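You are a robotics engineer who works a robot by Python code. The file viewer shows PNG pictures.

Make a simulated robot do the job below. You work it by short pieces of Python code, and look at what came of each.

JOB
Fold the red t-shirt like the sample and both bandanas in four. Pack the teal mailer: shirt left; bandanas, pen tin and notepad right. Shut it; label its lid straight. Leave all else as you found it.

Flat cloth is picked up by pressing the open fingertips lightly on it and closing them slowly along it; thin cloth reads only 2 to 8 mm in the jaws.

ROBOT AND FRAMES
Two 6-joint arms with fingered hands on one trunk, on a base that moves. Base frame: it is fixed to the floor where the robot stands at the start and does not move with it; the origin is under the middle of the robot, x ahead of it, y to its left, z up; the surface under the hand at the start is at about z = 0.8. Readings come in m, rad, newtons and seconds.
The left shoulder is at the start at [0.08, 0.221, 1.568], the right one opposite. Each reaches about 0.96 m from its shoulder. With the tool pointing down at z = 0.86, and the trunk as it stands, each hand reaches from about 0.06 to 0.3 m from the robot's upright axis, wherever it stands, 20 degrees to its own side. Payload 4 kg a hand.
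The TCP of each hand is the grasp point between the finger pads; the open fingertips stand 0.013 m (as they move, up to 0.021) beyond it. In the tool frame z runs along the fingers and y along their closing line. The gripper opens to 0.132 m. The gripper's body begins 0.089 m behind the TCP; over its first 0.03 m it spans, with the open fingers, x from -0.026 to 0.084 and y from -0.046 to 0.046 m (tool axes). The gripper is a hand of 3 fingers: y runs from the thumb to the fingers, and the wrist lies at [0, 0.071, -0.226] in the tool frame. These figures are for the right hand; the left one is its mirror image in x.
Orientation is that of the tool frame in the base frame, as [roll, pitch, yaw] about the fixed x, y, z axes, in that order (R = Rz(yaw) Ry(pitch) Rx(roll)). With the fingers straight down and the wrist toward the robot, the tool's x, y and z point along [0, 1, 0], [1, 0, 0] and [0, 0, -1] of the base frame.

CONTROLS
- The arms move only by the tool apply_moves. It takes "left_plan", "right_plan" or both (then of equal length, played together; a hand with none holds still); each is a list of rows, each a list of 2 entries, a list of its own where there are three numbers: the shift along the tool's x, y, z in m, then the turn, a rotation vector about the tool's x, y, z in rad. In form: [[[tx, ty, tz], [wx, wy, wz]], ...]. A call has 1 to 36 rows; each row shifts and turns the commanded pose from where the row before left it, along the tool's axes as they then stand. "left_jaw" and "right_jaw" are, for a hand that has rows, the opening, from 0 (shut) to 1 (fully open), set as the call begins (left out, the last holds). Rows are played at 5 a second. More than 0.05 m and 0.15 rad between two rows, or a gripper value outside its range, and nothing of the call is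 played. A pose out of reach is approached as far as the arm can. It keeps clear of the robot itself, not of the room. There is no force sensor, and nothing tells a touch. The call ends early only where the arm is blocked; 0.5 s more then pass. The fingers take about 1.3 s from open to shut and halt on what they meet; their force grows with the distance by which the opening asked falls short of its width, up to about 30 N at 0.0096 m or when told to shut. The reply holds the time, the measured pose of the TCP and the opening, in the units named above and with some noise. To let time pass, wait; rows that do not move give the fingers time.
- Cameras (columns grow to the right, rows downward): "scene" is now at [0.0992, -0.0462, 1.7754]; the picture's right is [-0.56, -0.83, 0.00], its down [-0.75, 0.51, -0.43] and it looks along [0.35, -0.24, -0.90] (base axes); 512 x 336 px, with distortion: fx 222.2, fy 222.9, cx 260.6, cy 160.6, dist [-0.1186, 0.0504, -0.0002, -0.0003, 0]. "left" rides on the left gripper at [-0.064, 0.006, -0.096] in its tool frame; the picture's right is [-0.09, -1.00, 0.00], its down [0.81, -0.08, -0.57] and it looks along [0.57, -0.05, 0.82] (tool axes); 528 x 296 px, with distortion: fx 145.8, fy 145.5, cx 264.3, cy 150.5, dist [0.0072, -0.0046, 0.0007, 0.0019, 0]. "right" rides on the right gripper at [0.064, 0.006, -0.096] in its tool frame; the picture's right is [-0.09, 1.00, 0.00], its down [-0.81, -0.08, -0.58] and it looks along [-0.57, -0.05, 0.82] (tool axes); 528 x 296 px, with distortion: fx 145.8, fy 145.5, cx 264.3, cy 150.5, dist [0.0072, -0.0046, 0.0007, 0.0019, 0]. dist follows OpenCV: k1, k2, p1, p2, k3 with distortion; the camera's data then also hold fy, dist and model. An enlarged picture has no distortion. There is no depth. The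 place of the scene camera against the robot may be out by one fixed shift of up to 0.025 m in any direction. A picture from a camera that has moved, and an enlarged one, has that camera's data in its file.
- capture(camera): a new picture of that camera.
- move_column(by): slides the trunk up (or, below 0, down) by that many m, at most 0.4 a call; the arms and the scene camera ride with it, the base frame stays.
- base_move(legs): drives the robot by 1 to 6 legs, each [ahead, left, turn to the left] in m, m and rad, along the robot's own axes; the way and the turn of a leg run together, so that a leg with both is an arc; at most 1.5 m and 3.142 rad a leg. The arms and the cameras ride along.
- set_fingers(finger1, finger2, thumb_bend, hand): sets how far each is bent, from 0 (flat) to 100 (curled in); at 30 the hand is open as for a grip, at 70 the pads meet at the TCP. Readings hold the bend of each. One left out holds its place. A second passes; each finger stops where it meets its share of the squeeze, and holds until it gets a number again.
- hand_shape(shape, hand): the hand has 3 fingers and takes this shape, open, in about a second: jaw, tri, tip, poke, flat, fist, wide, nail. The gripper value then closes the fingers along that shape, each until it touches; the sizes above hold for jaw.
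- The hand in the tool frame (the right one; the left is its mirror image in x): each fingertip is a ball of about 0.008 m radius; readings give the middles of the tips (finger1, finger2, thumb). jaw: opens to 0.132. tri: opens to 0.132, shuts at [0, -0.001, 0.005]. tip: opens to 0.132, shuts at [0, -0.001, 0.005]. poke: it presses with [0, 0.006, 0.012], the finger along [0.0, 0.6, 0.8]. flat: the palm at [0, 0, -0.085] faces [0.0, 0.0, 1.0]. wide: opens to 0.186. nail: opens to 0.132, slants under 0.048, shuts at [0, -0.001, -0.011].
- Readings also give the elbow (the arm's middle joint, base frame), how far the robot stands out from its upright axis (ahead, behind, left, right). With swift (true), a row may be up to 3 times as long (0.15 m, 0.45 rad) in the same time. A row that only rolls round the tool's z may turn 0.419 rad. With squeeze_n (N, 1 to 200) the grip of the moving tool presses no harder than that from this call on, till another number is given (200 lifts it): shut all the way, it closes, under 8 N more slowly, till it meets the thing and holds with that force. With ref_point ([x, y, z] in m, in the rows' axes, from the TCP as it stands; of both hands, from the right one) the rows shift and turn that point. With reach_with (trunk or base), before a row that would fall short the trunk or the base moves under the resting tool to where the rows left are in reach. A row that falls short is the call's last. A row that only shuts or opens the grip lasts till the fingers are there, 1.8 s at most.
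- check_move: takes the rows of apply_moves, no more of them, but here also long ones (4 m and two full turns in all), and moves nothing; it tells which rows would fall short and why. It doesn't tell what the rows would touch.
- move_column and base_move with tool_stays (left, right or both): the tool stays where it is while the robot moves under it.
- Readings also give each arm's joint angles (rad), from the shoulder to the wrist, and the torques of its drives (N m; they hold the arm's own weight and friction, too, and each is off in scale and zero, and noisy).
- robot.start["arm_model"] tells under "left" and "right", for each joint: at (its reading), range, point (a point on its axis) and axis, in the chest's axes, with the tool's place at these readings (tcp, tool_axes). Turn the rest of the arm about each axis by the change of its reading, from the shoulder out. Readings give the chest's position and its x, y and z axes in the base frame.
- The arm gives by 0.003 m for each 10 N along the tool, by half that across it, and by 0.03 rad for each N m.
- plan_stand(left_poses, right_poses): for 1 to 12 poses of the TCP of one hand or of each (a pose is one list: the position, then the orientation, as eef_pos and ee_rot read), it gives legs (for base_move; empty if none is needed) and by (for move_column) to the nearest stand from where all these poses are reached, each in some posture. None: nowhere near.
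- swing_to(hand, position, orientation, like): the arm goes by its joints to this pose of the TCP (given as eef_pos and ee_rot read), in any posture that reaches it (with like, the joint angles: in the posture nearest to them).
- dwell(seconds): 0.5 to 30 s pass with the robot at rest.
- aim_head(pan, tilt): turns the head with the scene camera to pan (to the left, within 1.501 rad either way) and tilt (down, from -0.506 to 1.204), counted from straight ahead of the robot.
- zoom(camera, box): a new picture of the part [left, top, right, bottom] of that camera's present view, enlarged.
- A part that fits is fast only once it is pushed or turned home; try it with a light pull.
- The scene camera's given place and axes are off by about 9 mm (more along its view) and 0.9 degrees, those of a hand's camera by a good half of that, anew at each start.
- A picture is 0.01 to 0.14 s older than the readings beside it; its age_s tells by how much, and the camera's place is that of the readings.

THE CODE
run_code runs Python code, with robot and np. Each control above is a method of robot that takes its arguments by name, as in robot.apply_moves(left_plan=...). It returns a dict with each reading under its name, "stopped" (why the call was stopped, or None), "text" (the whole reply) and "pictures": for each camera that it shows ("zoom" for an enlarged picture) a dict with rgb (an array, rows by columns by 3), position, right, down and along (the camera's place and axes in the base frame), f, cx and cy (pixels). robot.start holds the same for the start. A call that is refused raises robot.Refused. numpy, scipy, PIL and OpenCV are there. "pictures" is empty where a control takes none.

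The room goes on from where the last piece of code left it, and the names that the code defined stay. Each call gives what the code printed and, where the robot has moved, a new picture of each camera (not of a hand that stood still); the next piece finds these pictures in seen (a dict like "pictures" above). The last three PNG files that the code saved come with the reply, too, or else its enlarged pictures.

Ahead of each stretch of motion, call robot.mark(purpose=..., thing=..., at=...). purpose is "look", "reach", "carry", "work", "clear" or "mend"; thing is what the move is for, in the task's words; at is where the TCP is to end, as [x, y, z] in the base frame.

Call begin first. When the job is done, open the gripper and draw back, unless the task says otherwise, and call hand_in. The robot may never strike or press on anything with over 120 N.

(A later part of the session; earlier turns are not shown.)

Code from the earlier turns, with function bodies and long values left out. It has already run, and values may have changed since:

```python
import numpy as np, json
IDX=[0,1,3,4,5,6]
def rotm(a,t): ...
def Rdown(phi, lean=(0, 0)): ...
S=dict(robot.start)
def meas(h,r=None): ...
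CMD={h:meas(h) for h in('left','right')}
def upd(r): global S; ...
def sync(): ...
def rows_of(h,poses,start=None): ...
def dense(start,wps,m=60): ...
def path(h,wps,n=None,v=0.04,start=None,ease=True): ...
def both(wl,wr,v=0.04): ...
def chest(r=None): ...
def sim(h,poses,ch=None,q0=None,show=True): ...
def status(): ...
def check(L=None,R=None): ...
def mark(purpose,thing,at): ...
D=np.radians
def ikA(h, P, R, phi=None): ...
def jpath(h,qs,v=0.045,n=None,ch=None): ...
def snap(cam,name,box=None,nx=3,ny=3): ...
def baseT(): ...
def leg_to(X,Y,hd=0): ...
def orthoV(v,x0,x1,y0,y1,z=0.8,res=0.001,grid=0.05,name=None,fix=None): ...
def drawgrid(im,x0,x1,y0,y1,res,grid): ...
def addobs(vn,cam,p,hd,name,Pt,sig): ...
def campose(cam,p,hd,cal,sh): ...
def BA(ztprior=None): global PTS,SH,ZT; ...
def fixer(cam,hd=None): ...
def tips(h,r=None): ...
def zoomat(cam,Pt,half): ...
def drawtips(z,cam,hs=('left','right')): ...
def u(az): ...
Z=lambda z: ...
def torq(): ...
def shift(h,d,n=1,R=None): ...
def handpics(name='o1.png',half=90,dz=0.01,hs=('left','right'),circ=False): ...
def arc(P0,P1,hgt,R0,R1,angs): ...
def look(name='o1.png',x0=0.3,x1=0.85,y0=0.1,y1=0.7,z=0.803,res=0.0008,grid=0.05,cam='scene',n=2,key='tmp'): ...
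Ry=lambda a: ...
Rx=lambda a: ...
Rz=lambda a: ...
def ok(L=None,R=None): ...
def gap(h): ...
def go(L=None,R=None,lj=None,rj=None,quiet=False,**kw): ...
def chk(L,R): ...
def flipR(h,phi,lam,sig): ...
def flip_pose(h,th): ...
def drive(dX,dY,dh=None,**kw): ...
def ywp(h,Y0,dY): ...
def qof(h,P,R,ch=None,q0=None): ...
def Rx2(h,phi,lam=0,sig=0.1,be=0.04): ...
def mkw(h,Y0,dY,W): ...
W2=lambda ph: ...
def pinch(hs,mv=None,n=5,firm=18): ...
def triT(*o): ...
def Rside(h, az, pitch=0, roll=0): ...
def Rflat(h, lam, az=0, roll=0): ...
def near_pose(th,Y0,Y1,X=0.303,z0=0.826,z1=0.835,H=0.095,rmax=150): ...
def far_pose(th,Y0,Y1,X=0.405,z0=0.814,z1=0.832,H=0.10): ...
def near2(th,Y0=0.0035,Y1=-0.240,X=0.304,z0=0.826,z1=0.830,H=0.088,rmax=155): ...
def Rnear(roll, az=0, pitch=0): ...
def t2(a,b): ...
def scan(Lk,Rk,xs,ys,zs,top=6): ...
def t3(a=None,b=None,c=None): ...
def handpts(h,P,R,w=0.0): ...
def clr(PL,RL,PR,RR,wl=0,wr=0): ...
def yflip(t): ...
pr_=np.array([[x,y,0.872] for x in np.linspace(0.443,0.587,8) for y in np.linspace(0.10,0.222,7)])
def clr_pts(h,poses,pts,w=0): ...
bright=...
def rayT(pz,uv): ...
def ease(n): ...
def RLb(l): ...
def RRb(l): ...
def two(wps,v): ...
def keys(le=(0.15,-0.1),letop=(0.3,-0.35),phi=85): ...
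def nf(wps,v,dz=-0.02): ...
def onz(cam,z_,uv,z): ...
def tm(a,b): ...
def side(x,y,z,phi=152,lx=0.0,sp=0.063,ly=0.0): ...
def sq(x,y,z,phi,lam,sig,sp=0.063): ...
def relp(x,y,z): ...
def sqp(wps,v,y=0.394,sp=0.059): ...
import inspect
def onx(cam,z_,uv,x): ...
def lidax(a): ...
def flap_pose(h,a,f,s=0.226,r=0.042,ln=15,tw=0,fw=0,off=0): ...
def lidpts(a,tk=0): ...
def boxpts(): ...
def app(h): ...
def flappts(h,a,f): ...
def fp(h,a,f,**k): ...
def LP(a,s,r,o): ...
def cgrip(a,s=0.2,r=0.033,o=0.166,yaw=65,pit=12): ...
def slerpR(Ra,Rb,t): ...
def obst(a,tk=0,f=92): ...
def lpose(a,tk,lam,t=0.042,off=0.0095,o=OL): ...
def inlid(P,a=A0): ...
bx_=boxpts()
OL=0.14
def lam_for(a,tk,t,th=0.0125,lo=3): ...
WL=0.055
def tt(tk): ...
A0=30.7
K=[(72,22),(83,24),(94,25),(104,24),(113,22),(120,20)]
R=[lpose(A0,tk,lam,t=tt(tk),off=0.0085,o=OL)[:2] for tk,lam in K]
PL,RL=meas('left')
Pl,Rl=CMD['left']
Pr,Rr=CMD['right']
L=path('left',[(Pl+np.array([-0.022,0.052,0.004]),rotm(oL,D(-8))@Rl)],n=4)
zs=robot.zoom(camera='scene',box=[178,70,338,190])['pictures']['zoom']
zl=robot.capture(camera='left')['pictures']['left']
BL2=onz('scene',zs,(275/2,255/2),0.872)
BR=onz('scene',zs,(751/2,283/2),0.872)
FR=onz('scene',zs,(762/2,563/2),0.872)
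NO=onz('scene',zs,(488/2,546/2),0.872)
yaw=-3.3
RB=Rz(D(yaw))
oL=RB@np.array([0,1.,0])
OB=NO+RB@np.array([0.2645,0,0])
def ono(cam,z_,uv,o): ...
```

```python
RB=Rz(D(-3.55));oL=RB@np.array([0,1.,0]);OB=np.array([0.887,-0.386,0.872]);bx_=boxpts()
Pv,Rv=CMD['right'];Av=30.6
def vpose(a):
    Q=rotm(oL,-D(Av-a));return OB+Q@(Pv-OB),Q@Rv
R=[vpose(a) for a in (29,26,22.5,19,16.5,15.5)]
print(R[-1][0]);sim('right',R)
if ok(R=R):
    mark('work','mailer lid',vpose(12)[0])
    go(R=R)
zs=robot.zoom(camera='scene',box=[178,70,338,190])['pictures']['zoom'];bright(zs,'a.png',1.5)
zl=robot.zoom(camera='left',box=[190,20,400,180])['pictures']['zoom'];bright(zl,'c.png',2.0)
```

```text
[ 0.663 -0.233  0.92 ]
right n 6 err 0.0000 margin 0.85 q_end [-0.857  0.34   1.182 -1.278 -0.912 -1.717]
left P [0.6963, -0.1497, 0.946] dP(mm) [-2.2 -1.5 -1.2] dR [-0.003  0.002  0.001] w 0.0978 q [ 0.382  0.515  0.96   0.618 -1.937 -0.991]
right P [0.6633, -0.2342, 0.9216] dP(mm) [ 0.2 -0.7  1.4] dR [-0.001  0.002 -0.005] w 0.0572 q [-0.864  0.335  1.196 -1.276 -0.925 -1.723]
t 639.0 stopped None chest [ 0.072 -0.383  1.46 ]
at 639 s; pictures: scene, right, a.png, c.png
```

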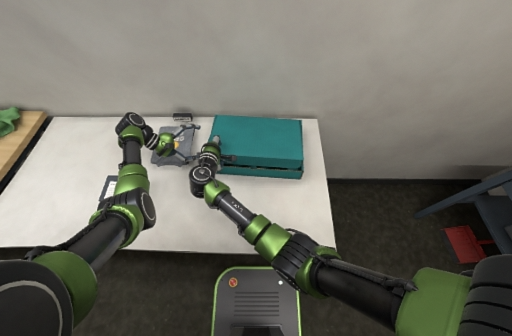

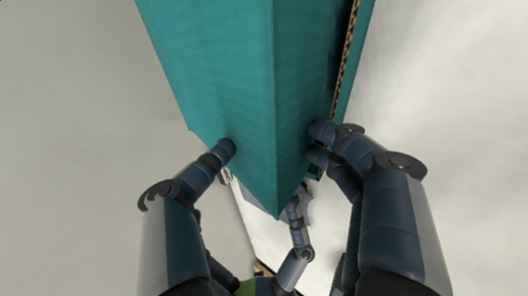

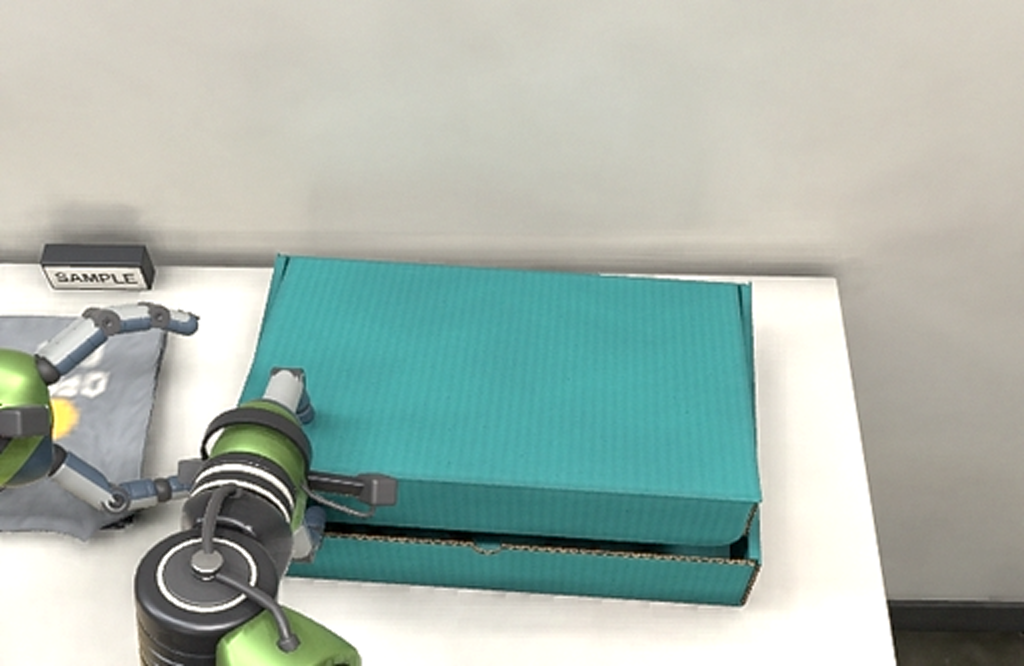

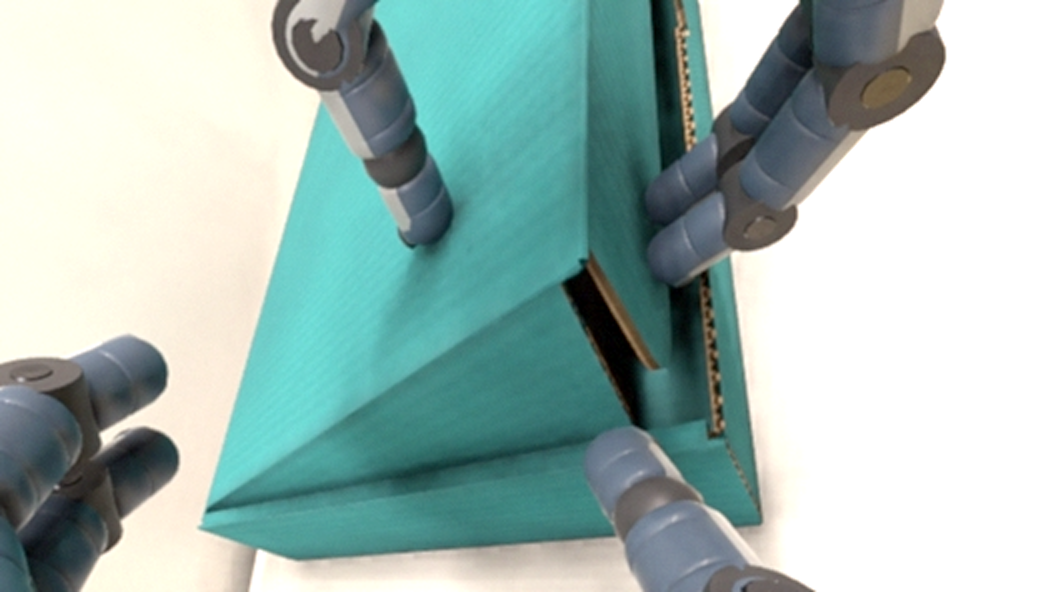

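```python
tp=tips('right');Pm,Rm=meas('right');err=Pm-CMD['right'][0]
loc=[RB.T@(p-OB) for p in tp];print(np.round(loc,4))
th=loc[2];sth=np.hypot(th[0],th[2]);print(sth,np.degrees(np.arctan2(th[2],-th[0])),np.degrees(np.arcsin(0.0105/sth)))
lam0=np.degrees(np.arcsin((RB.T@Rm[:,2])[0]));print(lam0)
thl=np.array(S['right_fingertips'][2])
def thpose(a,lam,s,off=0.0105,o=th[1]):
    R=RB@Rdown(D(180),(D(lam),0));return LP(a,s,-off,o)-R@thl-err,R
a0=np.degrees(np.arctan2(th[2],-th[0])-np.arcsin(0.0105/sth));s0=np.sqrt(sth**2-0.0105**2)
K=[(14.2,lam0+1,s0),(12.6,33,s0-0.001),(10.3,26,s0-0.002),(7.6,18.5,s0-0.003),(5,11,s0-0.0045),(2.8,5,s0-0.0055),(1.0,0,s0-0.0065),(-0.4,-2,s0-0.007)]
R=[thpose(*k) for k in K]
for (P,R_),k in zip(R,K):print(k[0],np.round(RB.T@(P+err+R_@np.array(S['right_fingertips'][0])-OB),4))
print(a0,np.linalg.norm(np.array(rows_of('right',R))[:,1],axis=1).max())
```

```text
[[-0.261  0.125  0.024]
 [-0.261  0.149  0.023]
 [-0.201  0.138  0.067]]
0.21167665571673652 18.32261022452632 2.8432642710184206
34.98531740319491
14.2 [-0.262  0.126  0.018]
12.6 [-0.265  0.126  0.016]
10.3 [-0.27   0.126  0.015]
7.6 [-0.275  0.126  0.014]
5 [-0.277  0.126  0.014]
2.8 [-0.278  0.126  0.014]
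1.0 [-0.278  0.126  0.014]
-0.4 [-0.278  0.126  0.011]
15.479345953507899 0.13089969389957473
at 639 s; pictures: none, as the robot has not moved
```

```python
sim('right',R)
if ok(R=R):
    mark('work','mailer lid',R[-1][0])
    go(R=R)
print(np.round([RB.T@(p-OB) for p in tips('right')],4),S['right_joint torques'])
zs=robot.zoom(camera='scene',box=[178,70,338,190])['pictures']['zoom'];bright(zs,'a.png',1.5)
zl=robot.zoom(camera='left',box=[190,20,400,180])['pictures']['zoom'];bright(zl,'c.png',2.0)
```

```text
right n 8 err 0.0000 margin 0.77 q_end [-0.699  0.598  0.914 -0.506 -1.056 -2.23 ]
left P [0.696, -0.1499, 0.9461] dP(mm) [-2.5 -1.7 -1.1] dR [-0.003  0.002  0.001] w 0.0978 q [ 0.382  0.513  0.963  0.618 -1.937 -0.991]
right P [0.6557, -0.2331, 0.8873] dP(mm) [-0.1 -0.6  2.1] dR [-0.001 -0.006 -0.002] w 0.0541 q [-0.707  0.585  0.949 -0.515 -1.077 -2.232]
t 640.9 stopped None chest [ 0.072 -0.383  1.46 ]
[[-0.275  0.126  0.011]
 [-0.276  0.15   0.011]
 [-0.205  0.138  0.01 ]] [0.22, 17.02, -1.13, 6.17, -0.27, 0.34, 0.05]
at 641 s; pictures: scene, right, a.png, c.png
```

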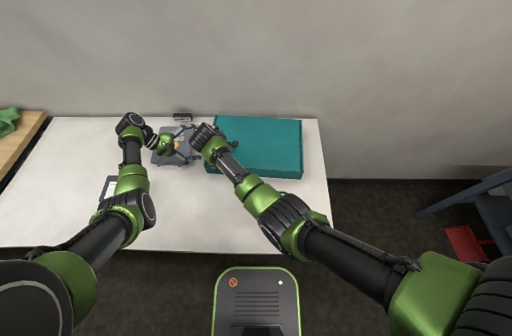

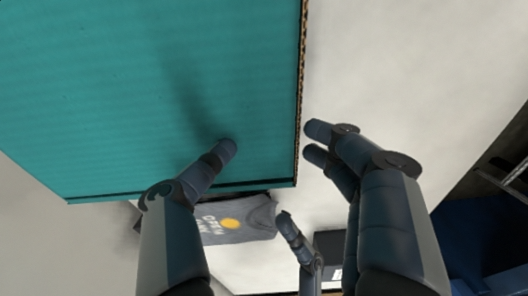

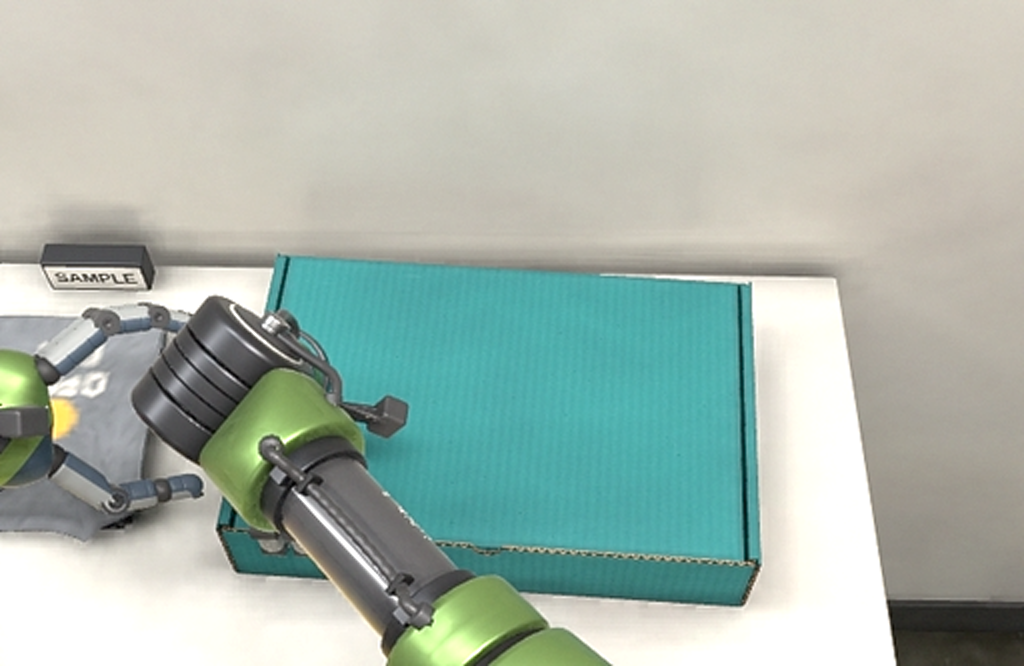

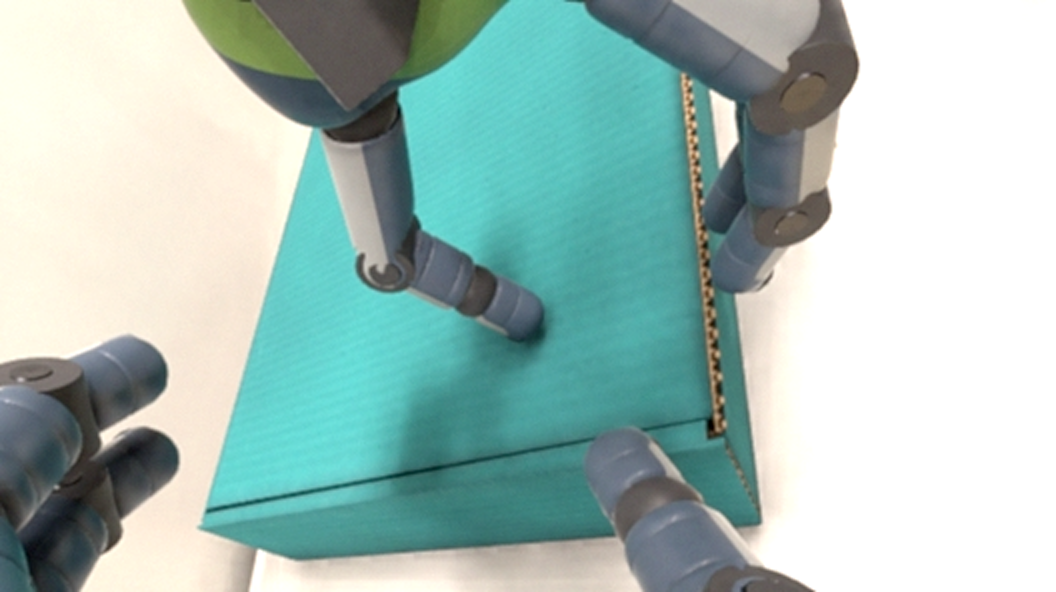

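```python
go(R=shift('right',[0,0,-0.003],2),quiet=True)
print(np.round([RB.T@(p-OB) for p in tips('right')],4),S['right_joint torques'])
Pr,Rr=CMD['right']
Pw=np.array([0.70,-0.50,0.97]);Rw=Rdown(D(150),(0.1,0.05))
R=path('right',[(Pr+np.array([0,-0.003,0.035]),Rr),(np.array([0.67,-0.33,0.955]),slerpR(Rr,Rw,0.35)),(Pw,Rw)])
if ok(R=R):
    mark('clear','mailer lid',Pw)
    go(R=R,rj=0.0)
zs=robot.zoom(camera='scene',box=[178,70,338,190])['pictures']['zoom'];bright(zs,'a.png',1.5)
zl=robot.zoom(camera='left',box=[190,20,400,180])['pictures']['zoom'];bright(zl,'c.png',2.0)
```

```text
[[-0.274  0.128  0.01 ]
 [-0.274  0.152  0.01 ]
 [-0.204  0.14   0.01 ]] [-0.39, 14.44, -0.88, 4.83, -0.04, 0.51, 0.21]
left P [0.6949, -0.1503, 0.9462] dP(mm) [-3.6 -2.  -1. ] dR [-0.003  0.002  0.001] w 0.0978 q [ 0.382  0.513  0.963  0.618 -1.939 -0.993]
right P [0.7018, -0.5007, 0.972] dP(mm) [ 1.8 -0.7  2. ] dR [ 0.001 -0.002 -0.001] w 0.0002 q [-0.271  0.302  1.616 -0.473 -1.309 -2.335]
t 644.6 stopped None chest [ 0.072 -0.384  1.459]
at 645 s; pictures: scene, right, a.png, c.png
```

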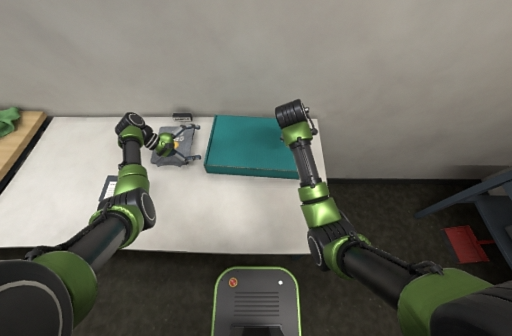

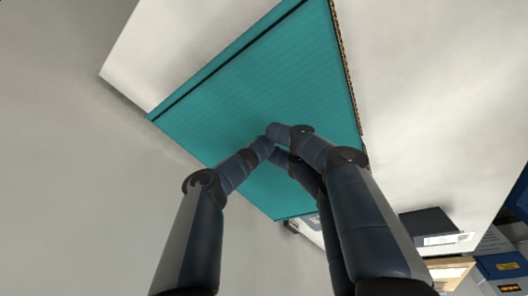

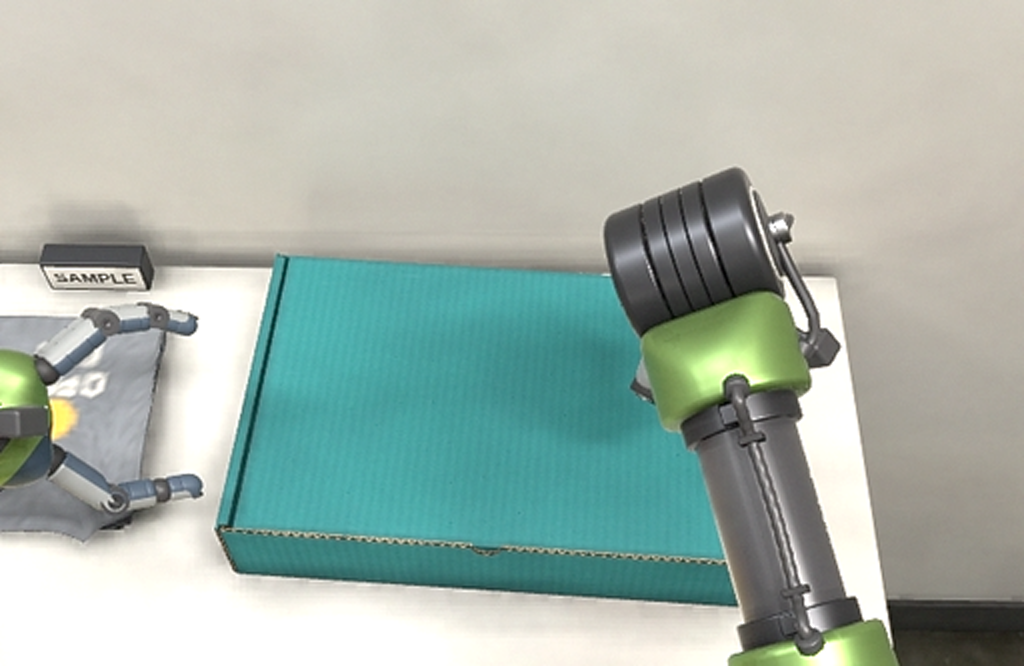

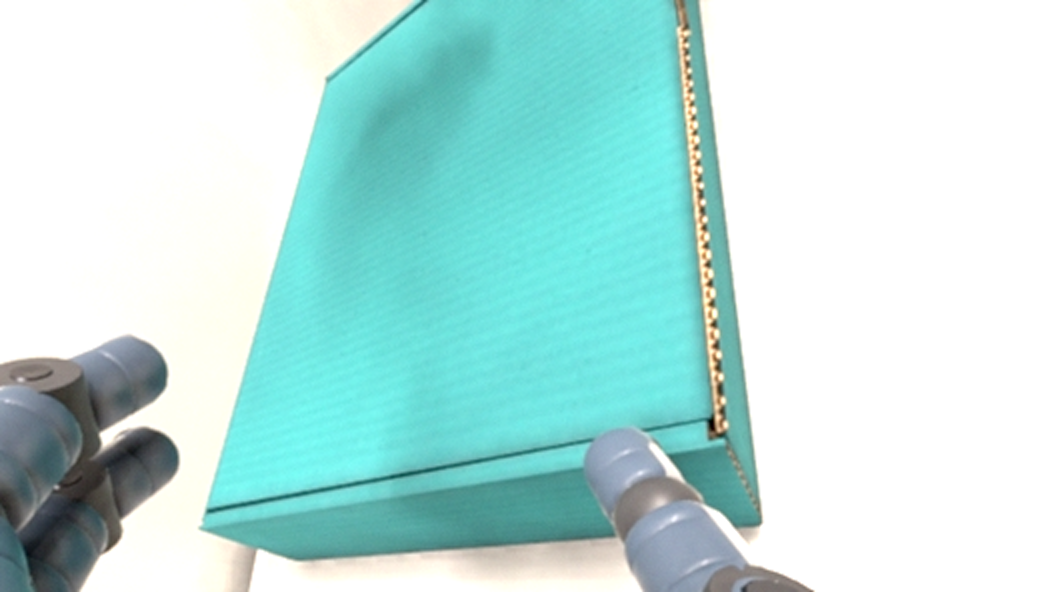

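```python
zs=robot.zoom(camera='scene',box=[85,165,160,220])['pictures']['zoom'];bright(zs,'a.png',1.1)
zr=robot.zoom(camera='right',box=[390,195,490,265])['pictures']['zoom'];bright(zr,'b.png',1.2)
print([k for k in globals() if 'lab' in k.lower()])
```

```text
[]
at 645 s; pictures: a.png, b.png
```

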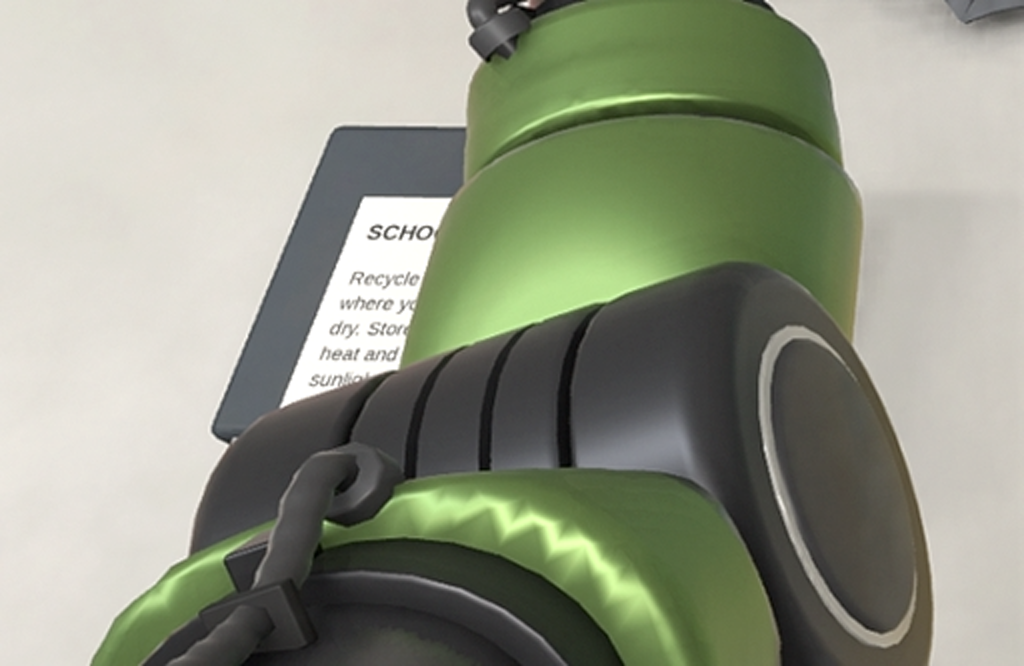

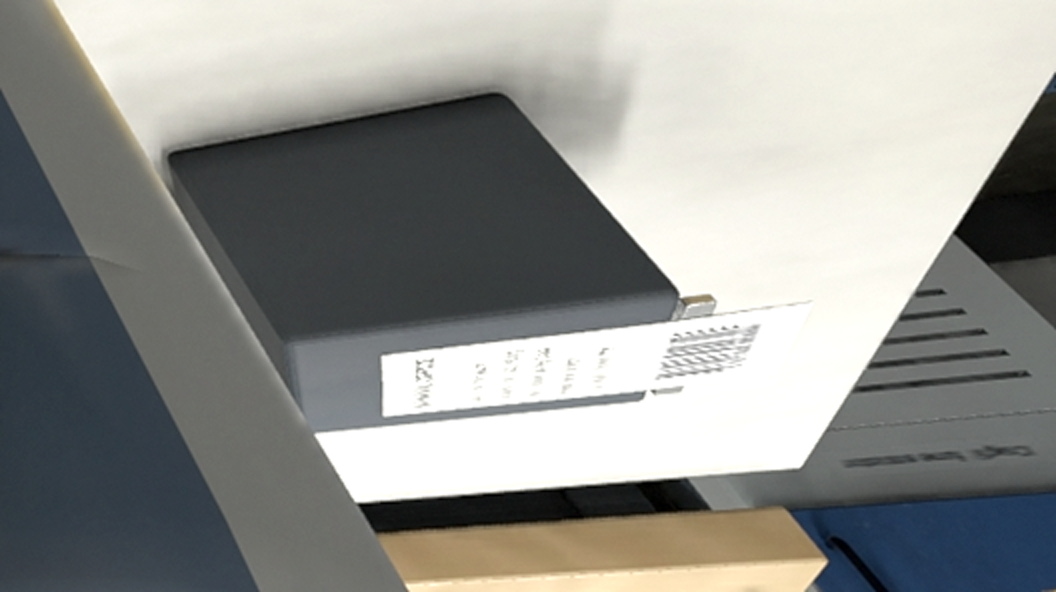

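```python
P=t3((362,197),(382,416),None)
for z in (P[2],):
    for nm,uv in dict(farR=(381,354),nearR=(811,301),barfront=(715,303),barback=(683,305),barLfront=(680,392),prnRfront=(678,297)).items():print(nm,np.round(onz('right',zr,(uv[0]/2,uv[1]/2),z),4))
print(np.round(onz('scene',zs,(362/2,197/2),0.872),4),np.round(onz('scene',zs,(284/2,405/2),0.872),4))
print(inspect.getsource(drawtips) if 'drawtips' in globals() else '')
```

```text
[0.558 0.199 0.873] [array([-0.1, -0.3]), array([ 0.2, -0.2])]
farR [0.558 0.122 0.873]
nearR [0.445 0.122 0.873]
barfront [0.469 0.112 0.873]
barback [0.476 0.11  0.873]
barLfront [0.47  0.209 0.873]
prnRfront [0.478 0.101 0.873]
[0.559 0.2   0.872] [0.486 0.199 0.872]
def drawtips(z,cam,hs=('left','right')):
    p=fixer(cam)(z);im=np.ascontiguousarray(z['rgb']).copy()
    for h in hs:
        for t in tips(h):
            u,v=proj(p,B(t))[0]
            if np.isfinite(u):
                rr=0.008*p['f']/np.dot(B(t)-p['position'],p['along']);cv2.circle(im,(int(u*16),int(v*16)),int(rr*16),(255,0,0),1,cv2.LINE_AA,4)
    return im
at 645 s; pictures: none, as the robot has not moved
```

```python
Rg=Rflat('left',85,0,0)
lab_=np.array([[x,y,0.873] for x in np.linspace(0.445,0.558,20) for y in np.linspace(0.122,0.199,14)])
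Pl,Rl=CMD['left']
wp=[(np.array([0.63,-0.10,0.975]),slerpR(Rl,Rg,0.2)),(np.array([0.48,0.03,0.965]),slerpR(Rl,Rg,0.62)),(np.array([0.405,0.135,0.915]),slerpR(Rl,Rg,0.95)),(np.array([0.403,0.160,0.878]),Rg),(np.array([0.425,0.1605,0.8735]),Rg)]
L=path('left',wp);qq=sim('left',L);print(len(L),np.round(qq[::3][:,IDX],2))
print([float(clr_pts('left',[k],np.vstack([pr_,lab_]),0.025)) for k in L],clr_pts('left',L[:3],bx_,0.098))
for p in (10,22):
    Rl2=RB@Rflat('left',90-p,0,0);print(p,np.round(qof('left',np.array([0.70,-0.375,0.915]),Rl2,q0=qq[-1]),2))
print(ok(L=L))
```

```text
left n 15 err 0.0000 margin 0.02 q_end [ 1.392 -0.09   1.422  0.814 -1.275 -1.619]
15 [[ 0.4   0.46  1.07  0.62 -1.95 -0.96]
 [ 0.59  0.13  1.62  0.61 -1.97 -0.92]
 [ 0.88 -0.09  1.85  0.59 -1.86 -1.09]
 [ 1.22 -0.19  1.85  0.64 -1.69 -1.34]
 [ 1.45 -0.14  1.56  0.78 -1.41 -1.6 ]]
[0.154, 0.15, 0.146, 0.137, 0.126, 0.116, 0.106, 0.088, 0.07, 0.053, 0.041, 0.034, 0.026, 0.027, 0.013] 0.037
10 [-0.53  0.05  1.44 -0.38 -0.89  0.62]
22 [-0.5   0.11  1.5  -0.22 -1.17  0.48]
True
at 645 s; pictures: scene
```

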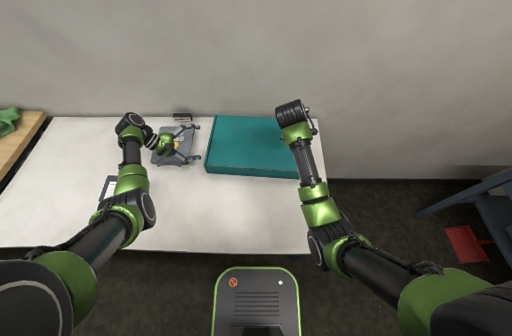

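```python
wp=[(np.array([0.63,-0.10,0.965]),slerpR(Rl,Rg,0.35)),(np.array([0.48,0.03,0.95]),slerpR(Rl,Rg,0.8)),(np.array([0.408,0.130,0.91]),Rg),(np.array([0.405,0.160,0.878]),Rg),(np.array([0.426,0.1605,0.8738]),Rg)]
L=path('left',wp);qq=sim('left',L)
print([float(clr_pts('left',[k],np.vstack([pr_,lab_]),0.025)) for k in L],clr_pts('left',L[:3],bx_,0.098))
if ok(L=L):
    mark('reach','label',[0.451,0.1605,0.8735])
    go(L=L,lj=0.024/0.132);print(tips('left'))
zs=robot.zoom(camera='scene',box=[75,165,165,235])['pictures']['zoom'];bright(zs,'a.png',1.0)
zl=robot.zoom(camera='left',box=[170,60,370,210])['pictures']['zoom'];bright(zl,'c.png',1.5)
zr=robot.zoom(camera='right',box=[410,195,510,265])['pictures']['zoom'];bright(zr,'b.png',1.0)
```

```text
left n 16 err 0.0000 margin 0.08 q_end [ 1.389 -0.09   1.423  0.814 -1.274 -1.616]
[0.155, 0.155, 0.151, 0.148, 0.142, 0.131, 0.118, 0.103, 0.091, 0.068, 0.048, 0.031, 0.027, 0.022, 0.025, 0.012] 0.031
left P [0.423, 0.1563, 0.8741] dP(mm) [-3.  -4.2  0.3] dR [ 0.     0.001 -0.002] w 0.0236 q [ 1.405 -0.099  1.435  0.813 -1.286 -1.625]
right P [0.7018, -0.5002, 0.9722] dP(mm) [ 1.8 -0.2  2.2] dR [ 0.    -0.001 -0.001] w 0.0002 q [-0.271  0.307  1.609 -0.476 -1.309 -2.332]
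t 649.0 stopped None chest [ 0.071 -0.383  1.458]
[[0.43  0.144 0.893]
 [0.43  0.168 0.894]
 [0.425 0.156 0.853]]
at 649 s; pictures: scene, left, a.png, c.png, b.png
```

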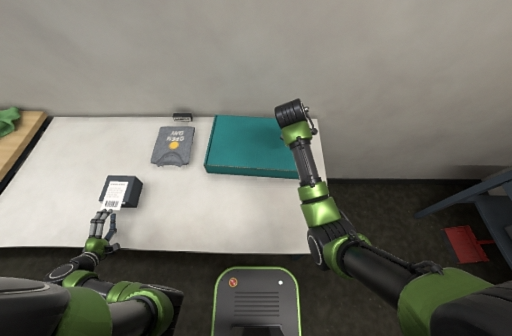

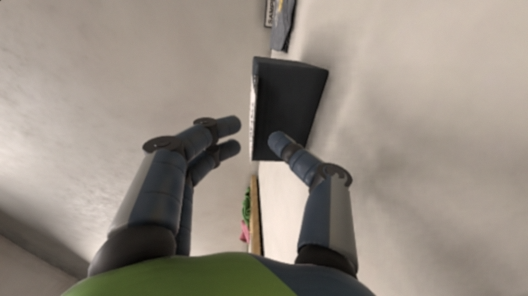

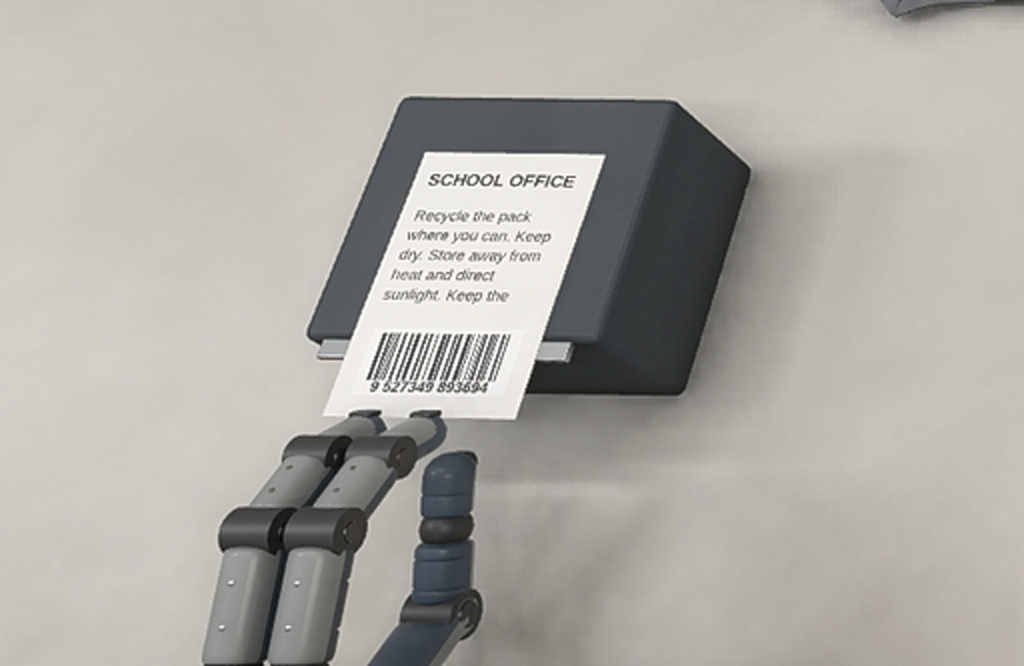

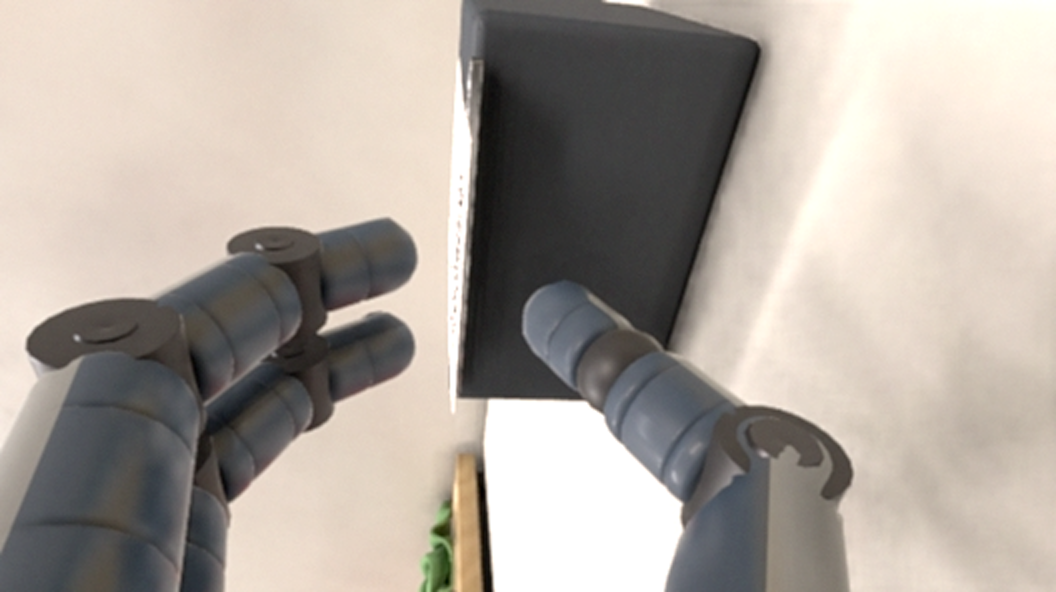

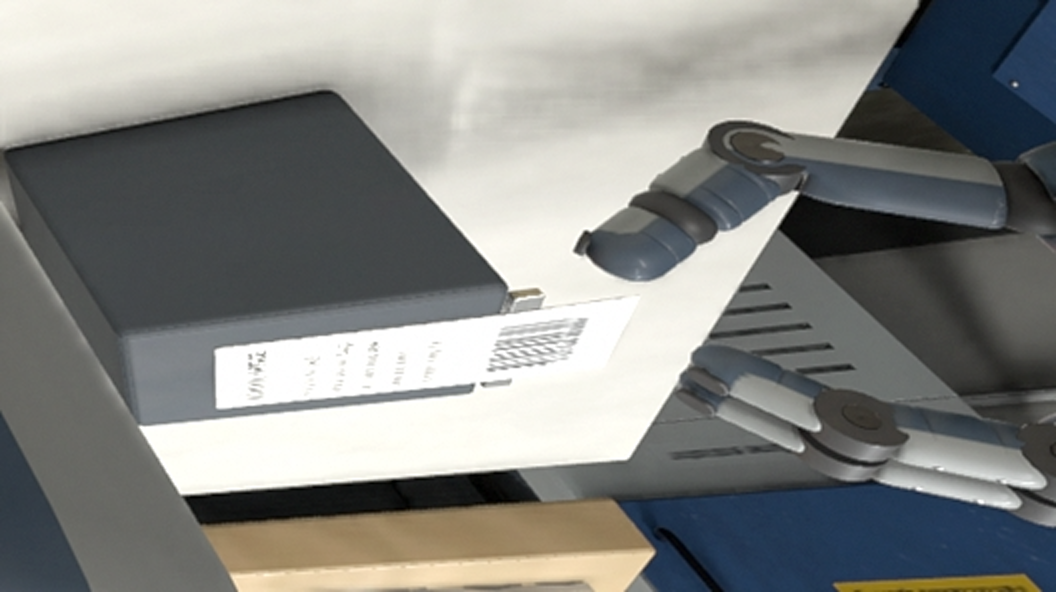

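```python
nR=t3((517,419),(639,296),None);nL=t3((323,415),None,(453,412));fL=t3((424,152),(217,408),None);fR=t3((605,155),(215,347),None)
t3((571,360),(543,300),(477,62))
for nm,uv in dict(nL=(323,415),nR=(517,419),fR=(605,155),fL=(424,152)).items():print(nm,np.round(onz('scene',zs,(uv[0]/2,uv[1]/2),0.873),4))
```

```text
[0.443 0.122 0.873] [array([-0. , -0.1]), array([ 0.1, -0.1])]
[0.444 0.198 0.874] [array([ 0.4, -0.2]), array([-0.2,  0.5])]
[0.557 0.198 0.874] [array([0.3, 0.9]), array([-0.6,  0.7])]
[0.557 0.122 0.873] [array([0.2, 0.8]), array([-0.6,  0.7])]
[0.468 0.111 0.872] [array([-2.7, -0.4]), array([-1.5, -2.4]), array([-0.5, -3. ])]
nL [0.444 0.199 0.873]
nR [0.443 0.122 0.873]
fR [0.558 0.122 0.873]
fL [0.558 0.199 0.873]
at 649 s; pictures: none, as the robot has not moved
```

```python
Pl,Rl=CMD['left']
go(L=path('left',[(Pl+np.array([0.0265,0.0035,-0.0003]),Rl)],n=3),quiet=True);print(np.round(tips('left'),4))
go(L=shift('left',[0,0,0],1),lj=0,squeeze_n=9);print(np.round(tips('left'),4),gap('left'))
zs=robot.zoom(camera='scene',box=[75,165,165,235])['pictures']['zoom'];bright(zs,'a.png',1.0)
zl=robot.zoom(camera='left',box=[170,60,370,210])['pictures']['zoom'];bright(zl,'c.png',1.5)
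zr=robot.zoom(camera='right',box=[410,195,510,265])['pictures']['zoom'];bright(zr,'b.png',1.0)
```

```text
[[0.458 0.15  0.892]
 [0.458 0.174 0.893]
 [0.453 0.163 0.852]]
left P [0.4518, 0.1619, 0.8738] dP(mm) [-0.7 -2.1  0.3] dR [0.001 0.001 0.   ] w 0.0008 q [ 1.325 -0.07   1.405  0.817 -1.23  -1.569]
right P [0.7021, -0.5004, 0.9721] dP(mm) [ 2.1 -0.4  2.1] dR [-0.002  0.001 -0.004] w 0.0002 q [-0.271  0.307  1.609 -0.476 -1.309 -2.332]
t 652.2 stopped None chest [ 0.071 -0.383  1.458]
[[0.457 0.15  0.881]
 [0.457 0.174 0.881]
 [0.454 0.162 0.867]] [14.  13.6]
at 652 s; pictures: scene, left, a.png, c.png, b.png
```

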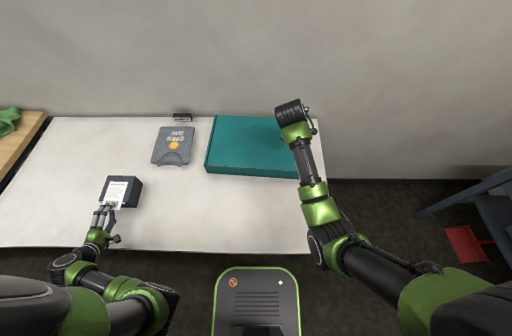

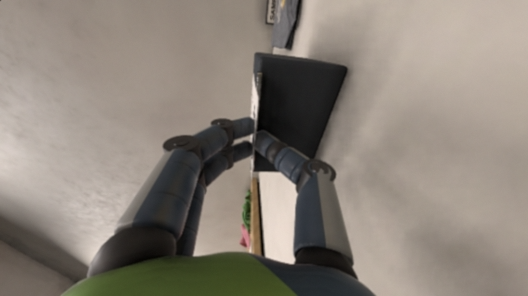

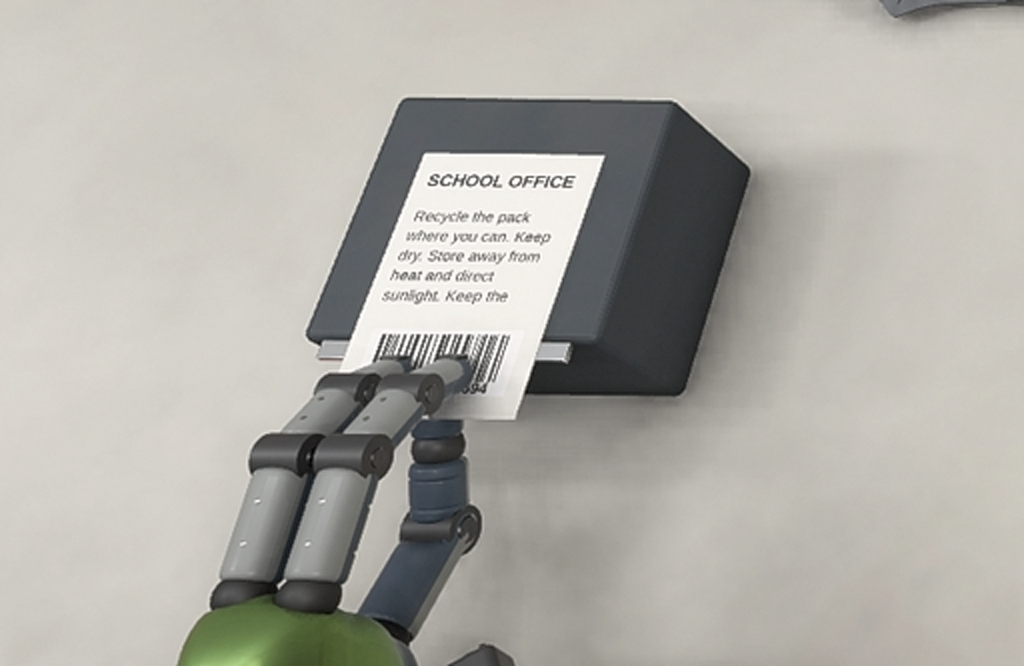

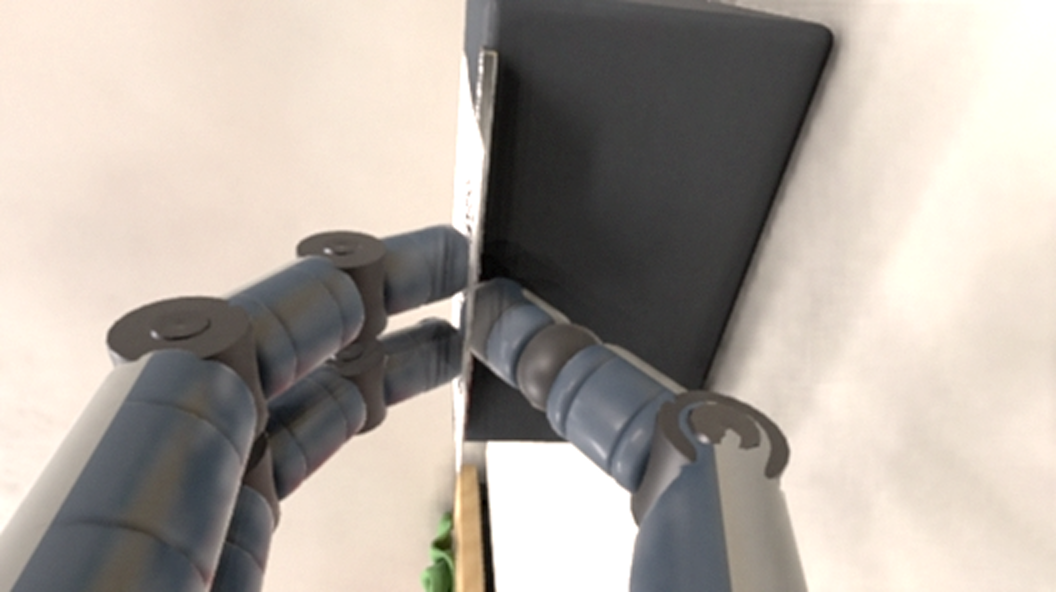

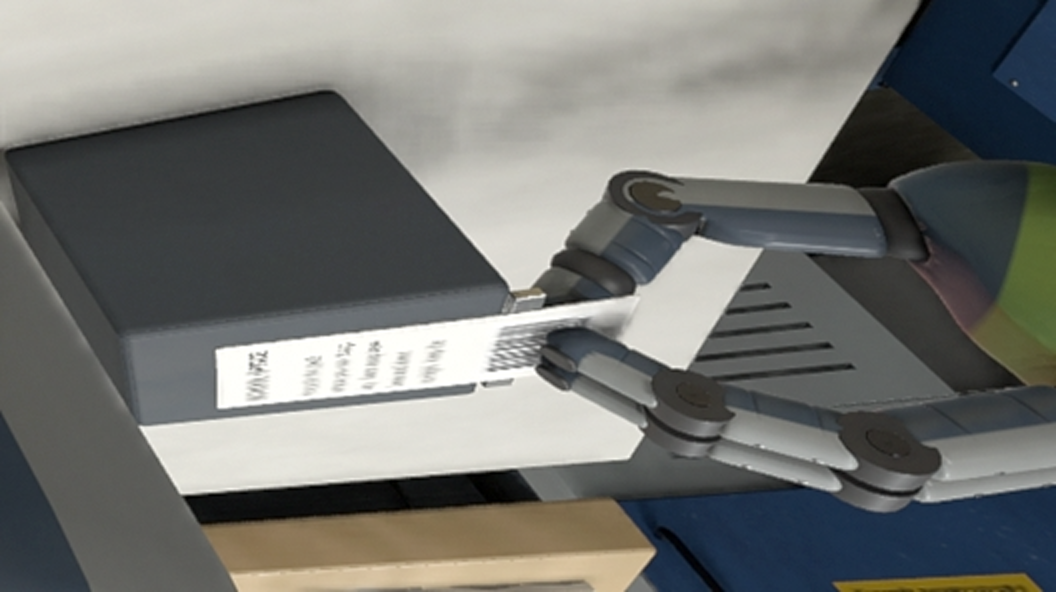

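```python
Pl,Rl=CMD['left']
mark('carry','label',[0.705,-0.375,0.915])
go(L=path('left',[(Pl+np.array([-0.008,0,0.008]),Rl),(Pl+np.array([-0.018,0,0.04]),Rl)],n=5));print(gap('left'))
zs=robot.zoom(camera='scene',box=[70,160,160,230])['pictures']['zoom'];bright(zs,'a.png',1.0)
zl=robot.zoom(camera='left',box=[170,30,370,180])['pictures']['zoom'];bright(zl,'c.png',1.5)
zr=robot.zoom(camera='right',box=[400,195,510,275])['pictures']['zoom'];bright(zr,'b.png',1.0)
```

```text
left P [0.4324, 0.1624, 0.9134] dP(mm) [-2.1 -1.6 -0.1] dR [-0.     0.002  0.003] w 0.0002 q [ 1.379 -0.11   1.566  0.791 -1.353 -1.517]
right P [0.7009, -0.4999, 0.9734] dP(mm) [0.9 0.1 3.4] dR [-0.    -0.002 -0.003] w 0.0002 q [-0.271  0.307  1.611 -0.476 -1.311 -2.332]
t 653.7 stopped None chest [ 0.071 -0.383  1.458]
[12.9 13.2]
at 654 s; pictures: scene, left, a.png, c.png, b.png
```

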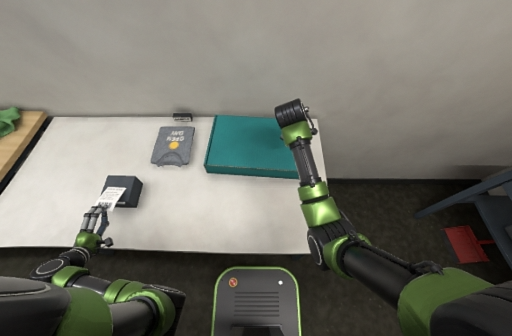

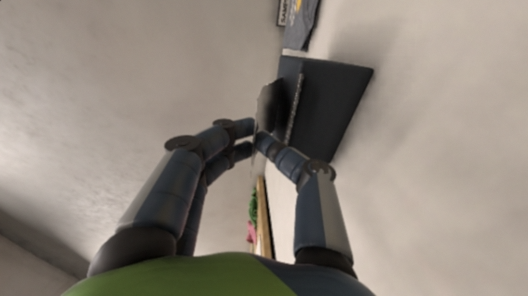

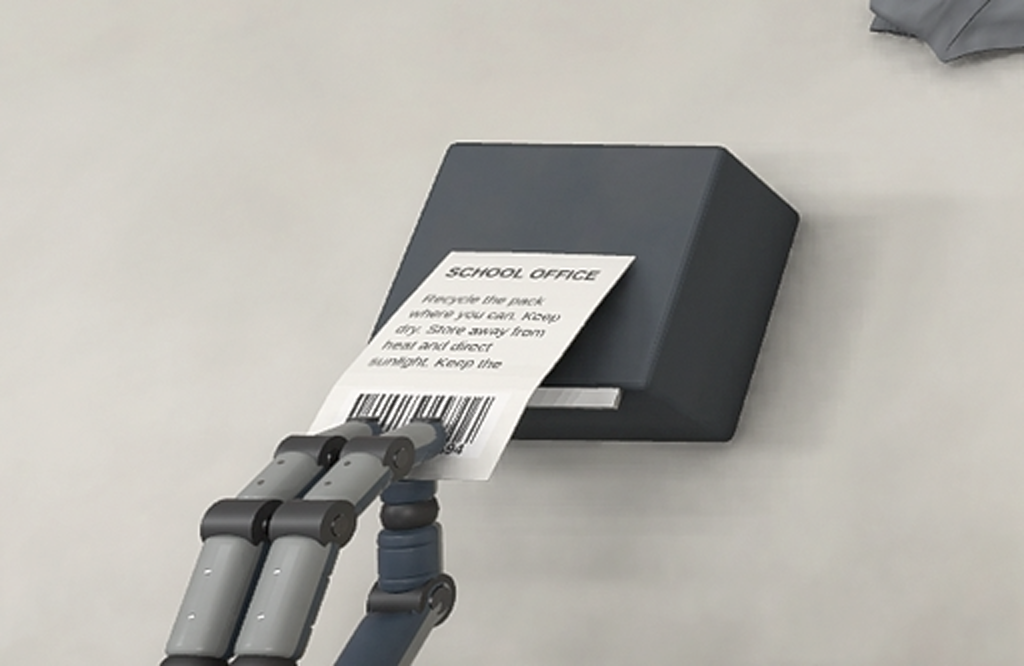

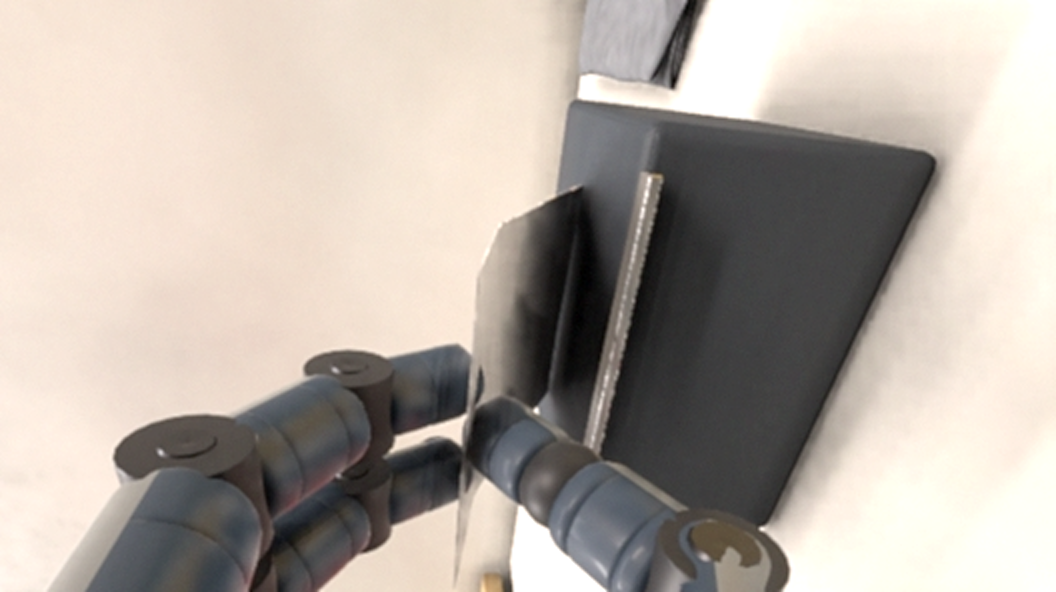

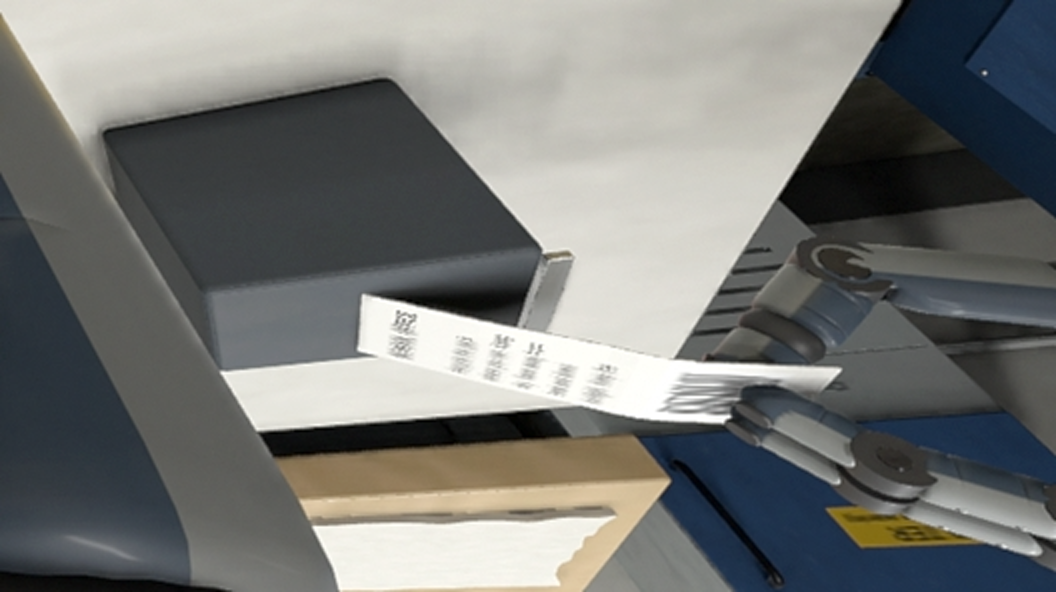

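```python
Pl,Rl=CMD['left'];Rq=RB@Rflat('left',80,0,0)
Pq=OB+RB@np.array([-0.172,0,0.118])
wp=[(np.array([0.445,0.155,0.96]),Rl),(np.array([0.50,0.06,1.0]),Rl),(np.array([0.63,-0.22,1.005]),slerpR(Rl,Rq,0.7)),(Pq,Rq)]
L=path('left',wp,v=0.034);qq=sim('left',L);print(len(L),Pq)
PR,RR=meas('right');print(clr(Pq,Rq,PR,RR),clr(Pq+np.array([-0.01,0,-0.085]),RB@Rflat('left',65,0,0),PR,RR))
if ok(L=L):go(L=L);print(gap('left'))
zs=robot.zoom(camera='scene',box=[200,100,310,185])['pictures']['zoom'];bright(zs,'a.png',1.1)
zl=robot.zoom(camera='left',box=[170,30,420,210])['pictures']['zoom'];bright(zl,'c.png',1.5)
zr=robot.capture(camera='right')['pictures']['right'];bright(zr,'b.png',1.2)
```

```text
left n 24 err 0.0000 margin 0.45 q_end [-0.511  0.081  1.632 -0.322 -1.09   0.507]
24 [ 0.715 -0.375  0.99 ]
(np.float64(0.04), 39, 19) (np.float64(0.059), 39, 18)
left hand would fall short: row 9, 10, 11, 12, 13, 14, 15, 16, 17, 18, 19, 20, 21, 22, 23, 24 (row 9: the arm would meet the robot's body; short by 0.014 m and 0.0 rad; another posture of the arm reaches the last pose; with reach_with the robot looks for a place from which the rows are in reach)
left fingertips at the last pose, as now bent (base frame): [[0.373, -0.726, 0.995], [0.388, -0.707, 0.995], [0.377, -0.714, 0.982]]
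at 654 s; pictures: scene, a.png, c.png, b.png
```

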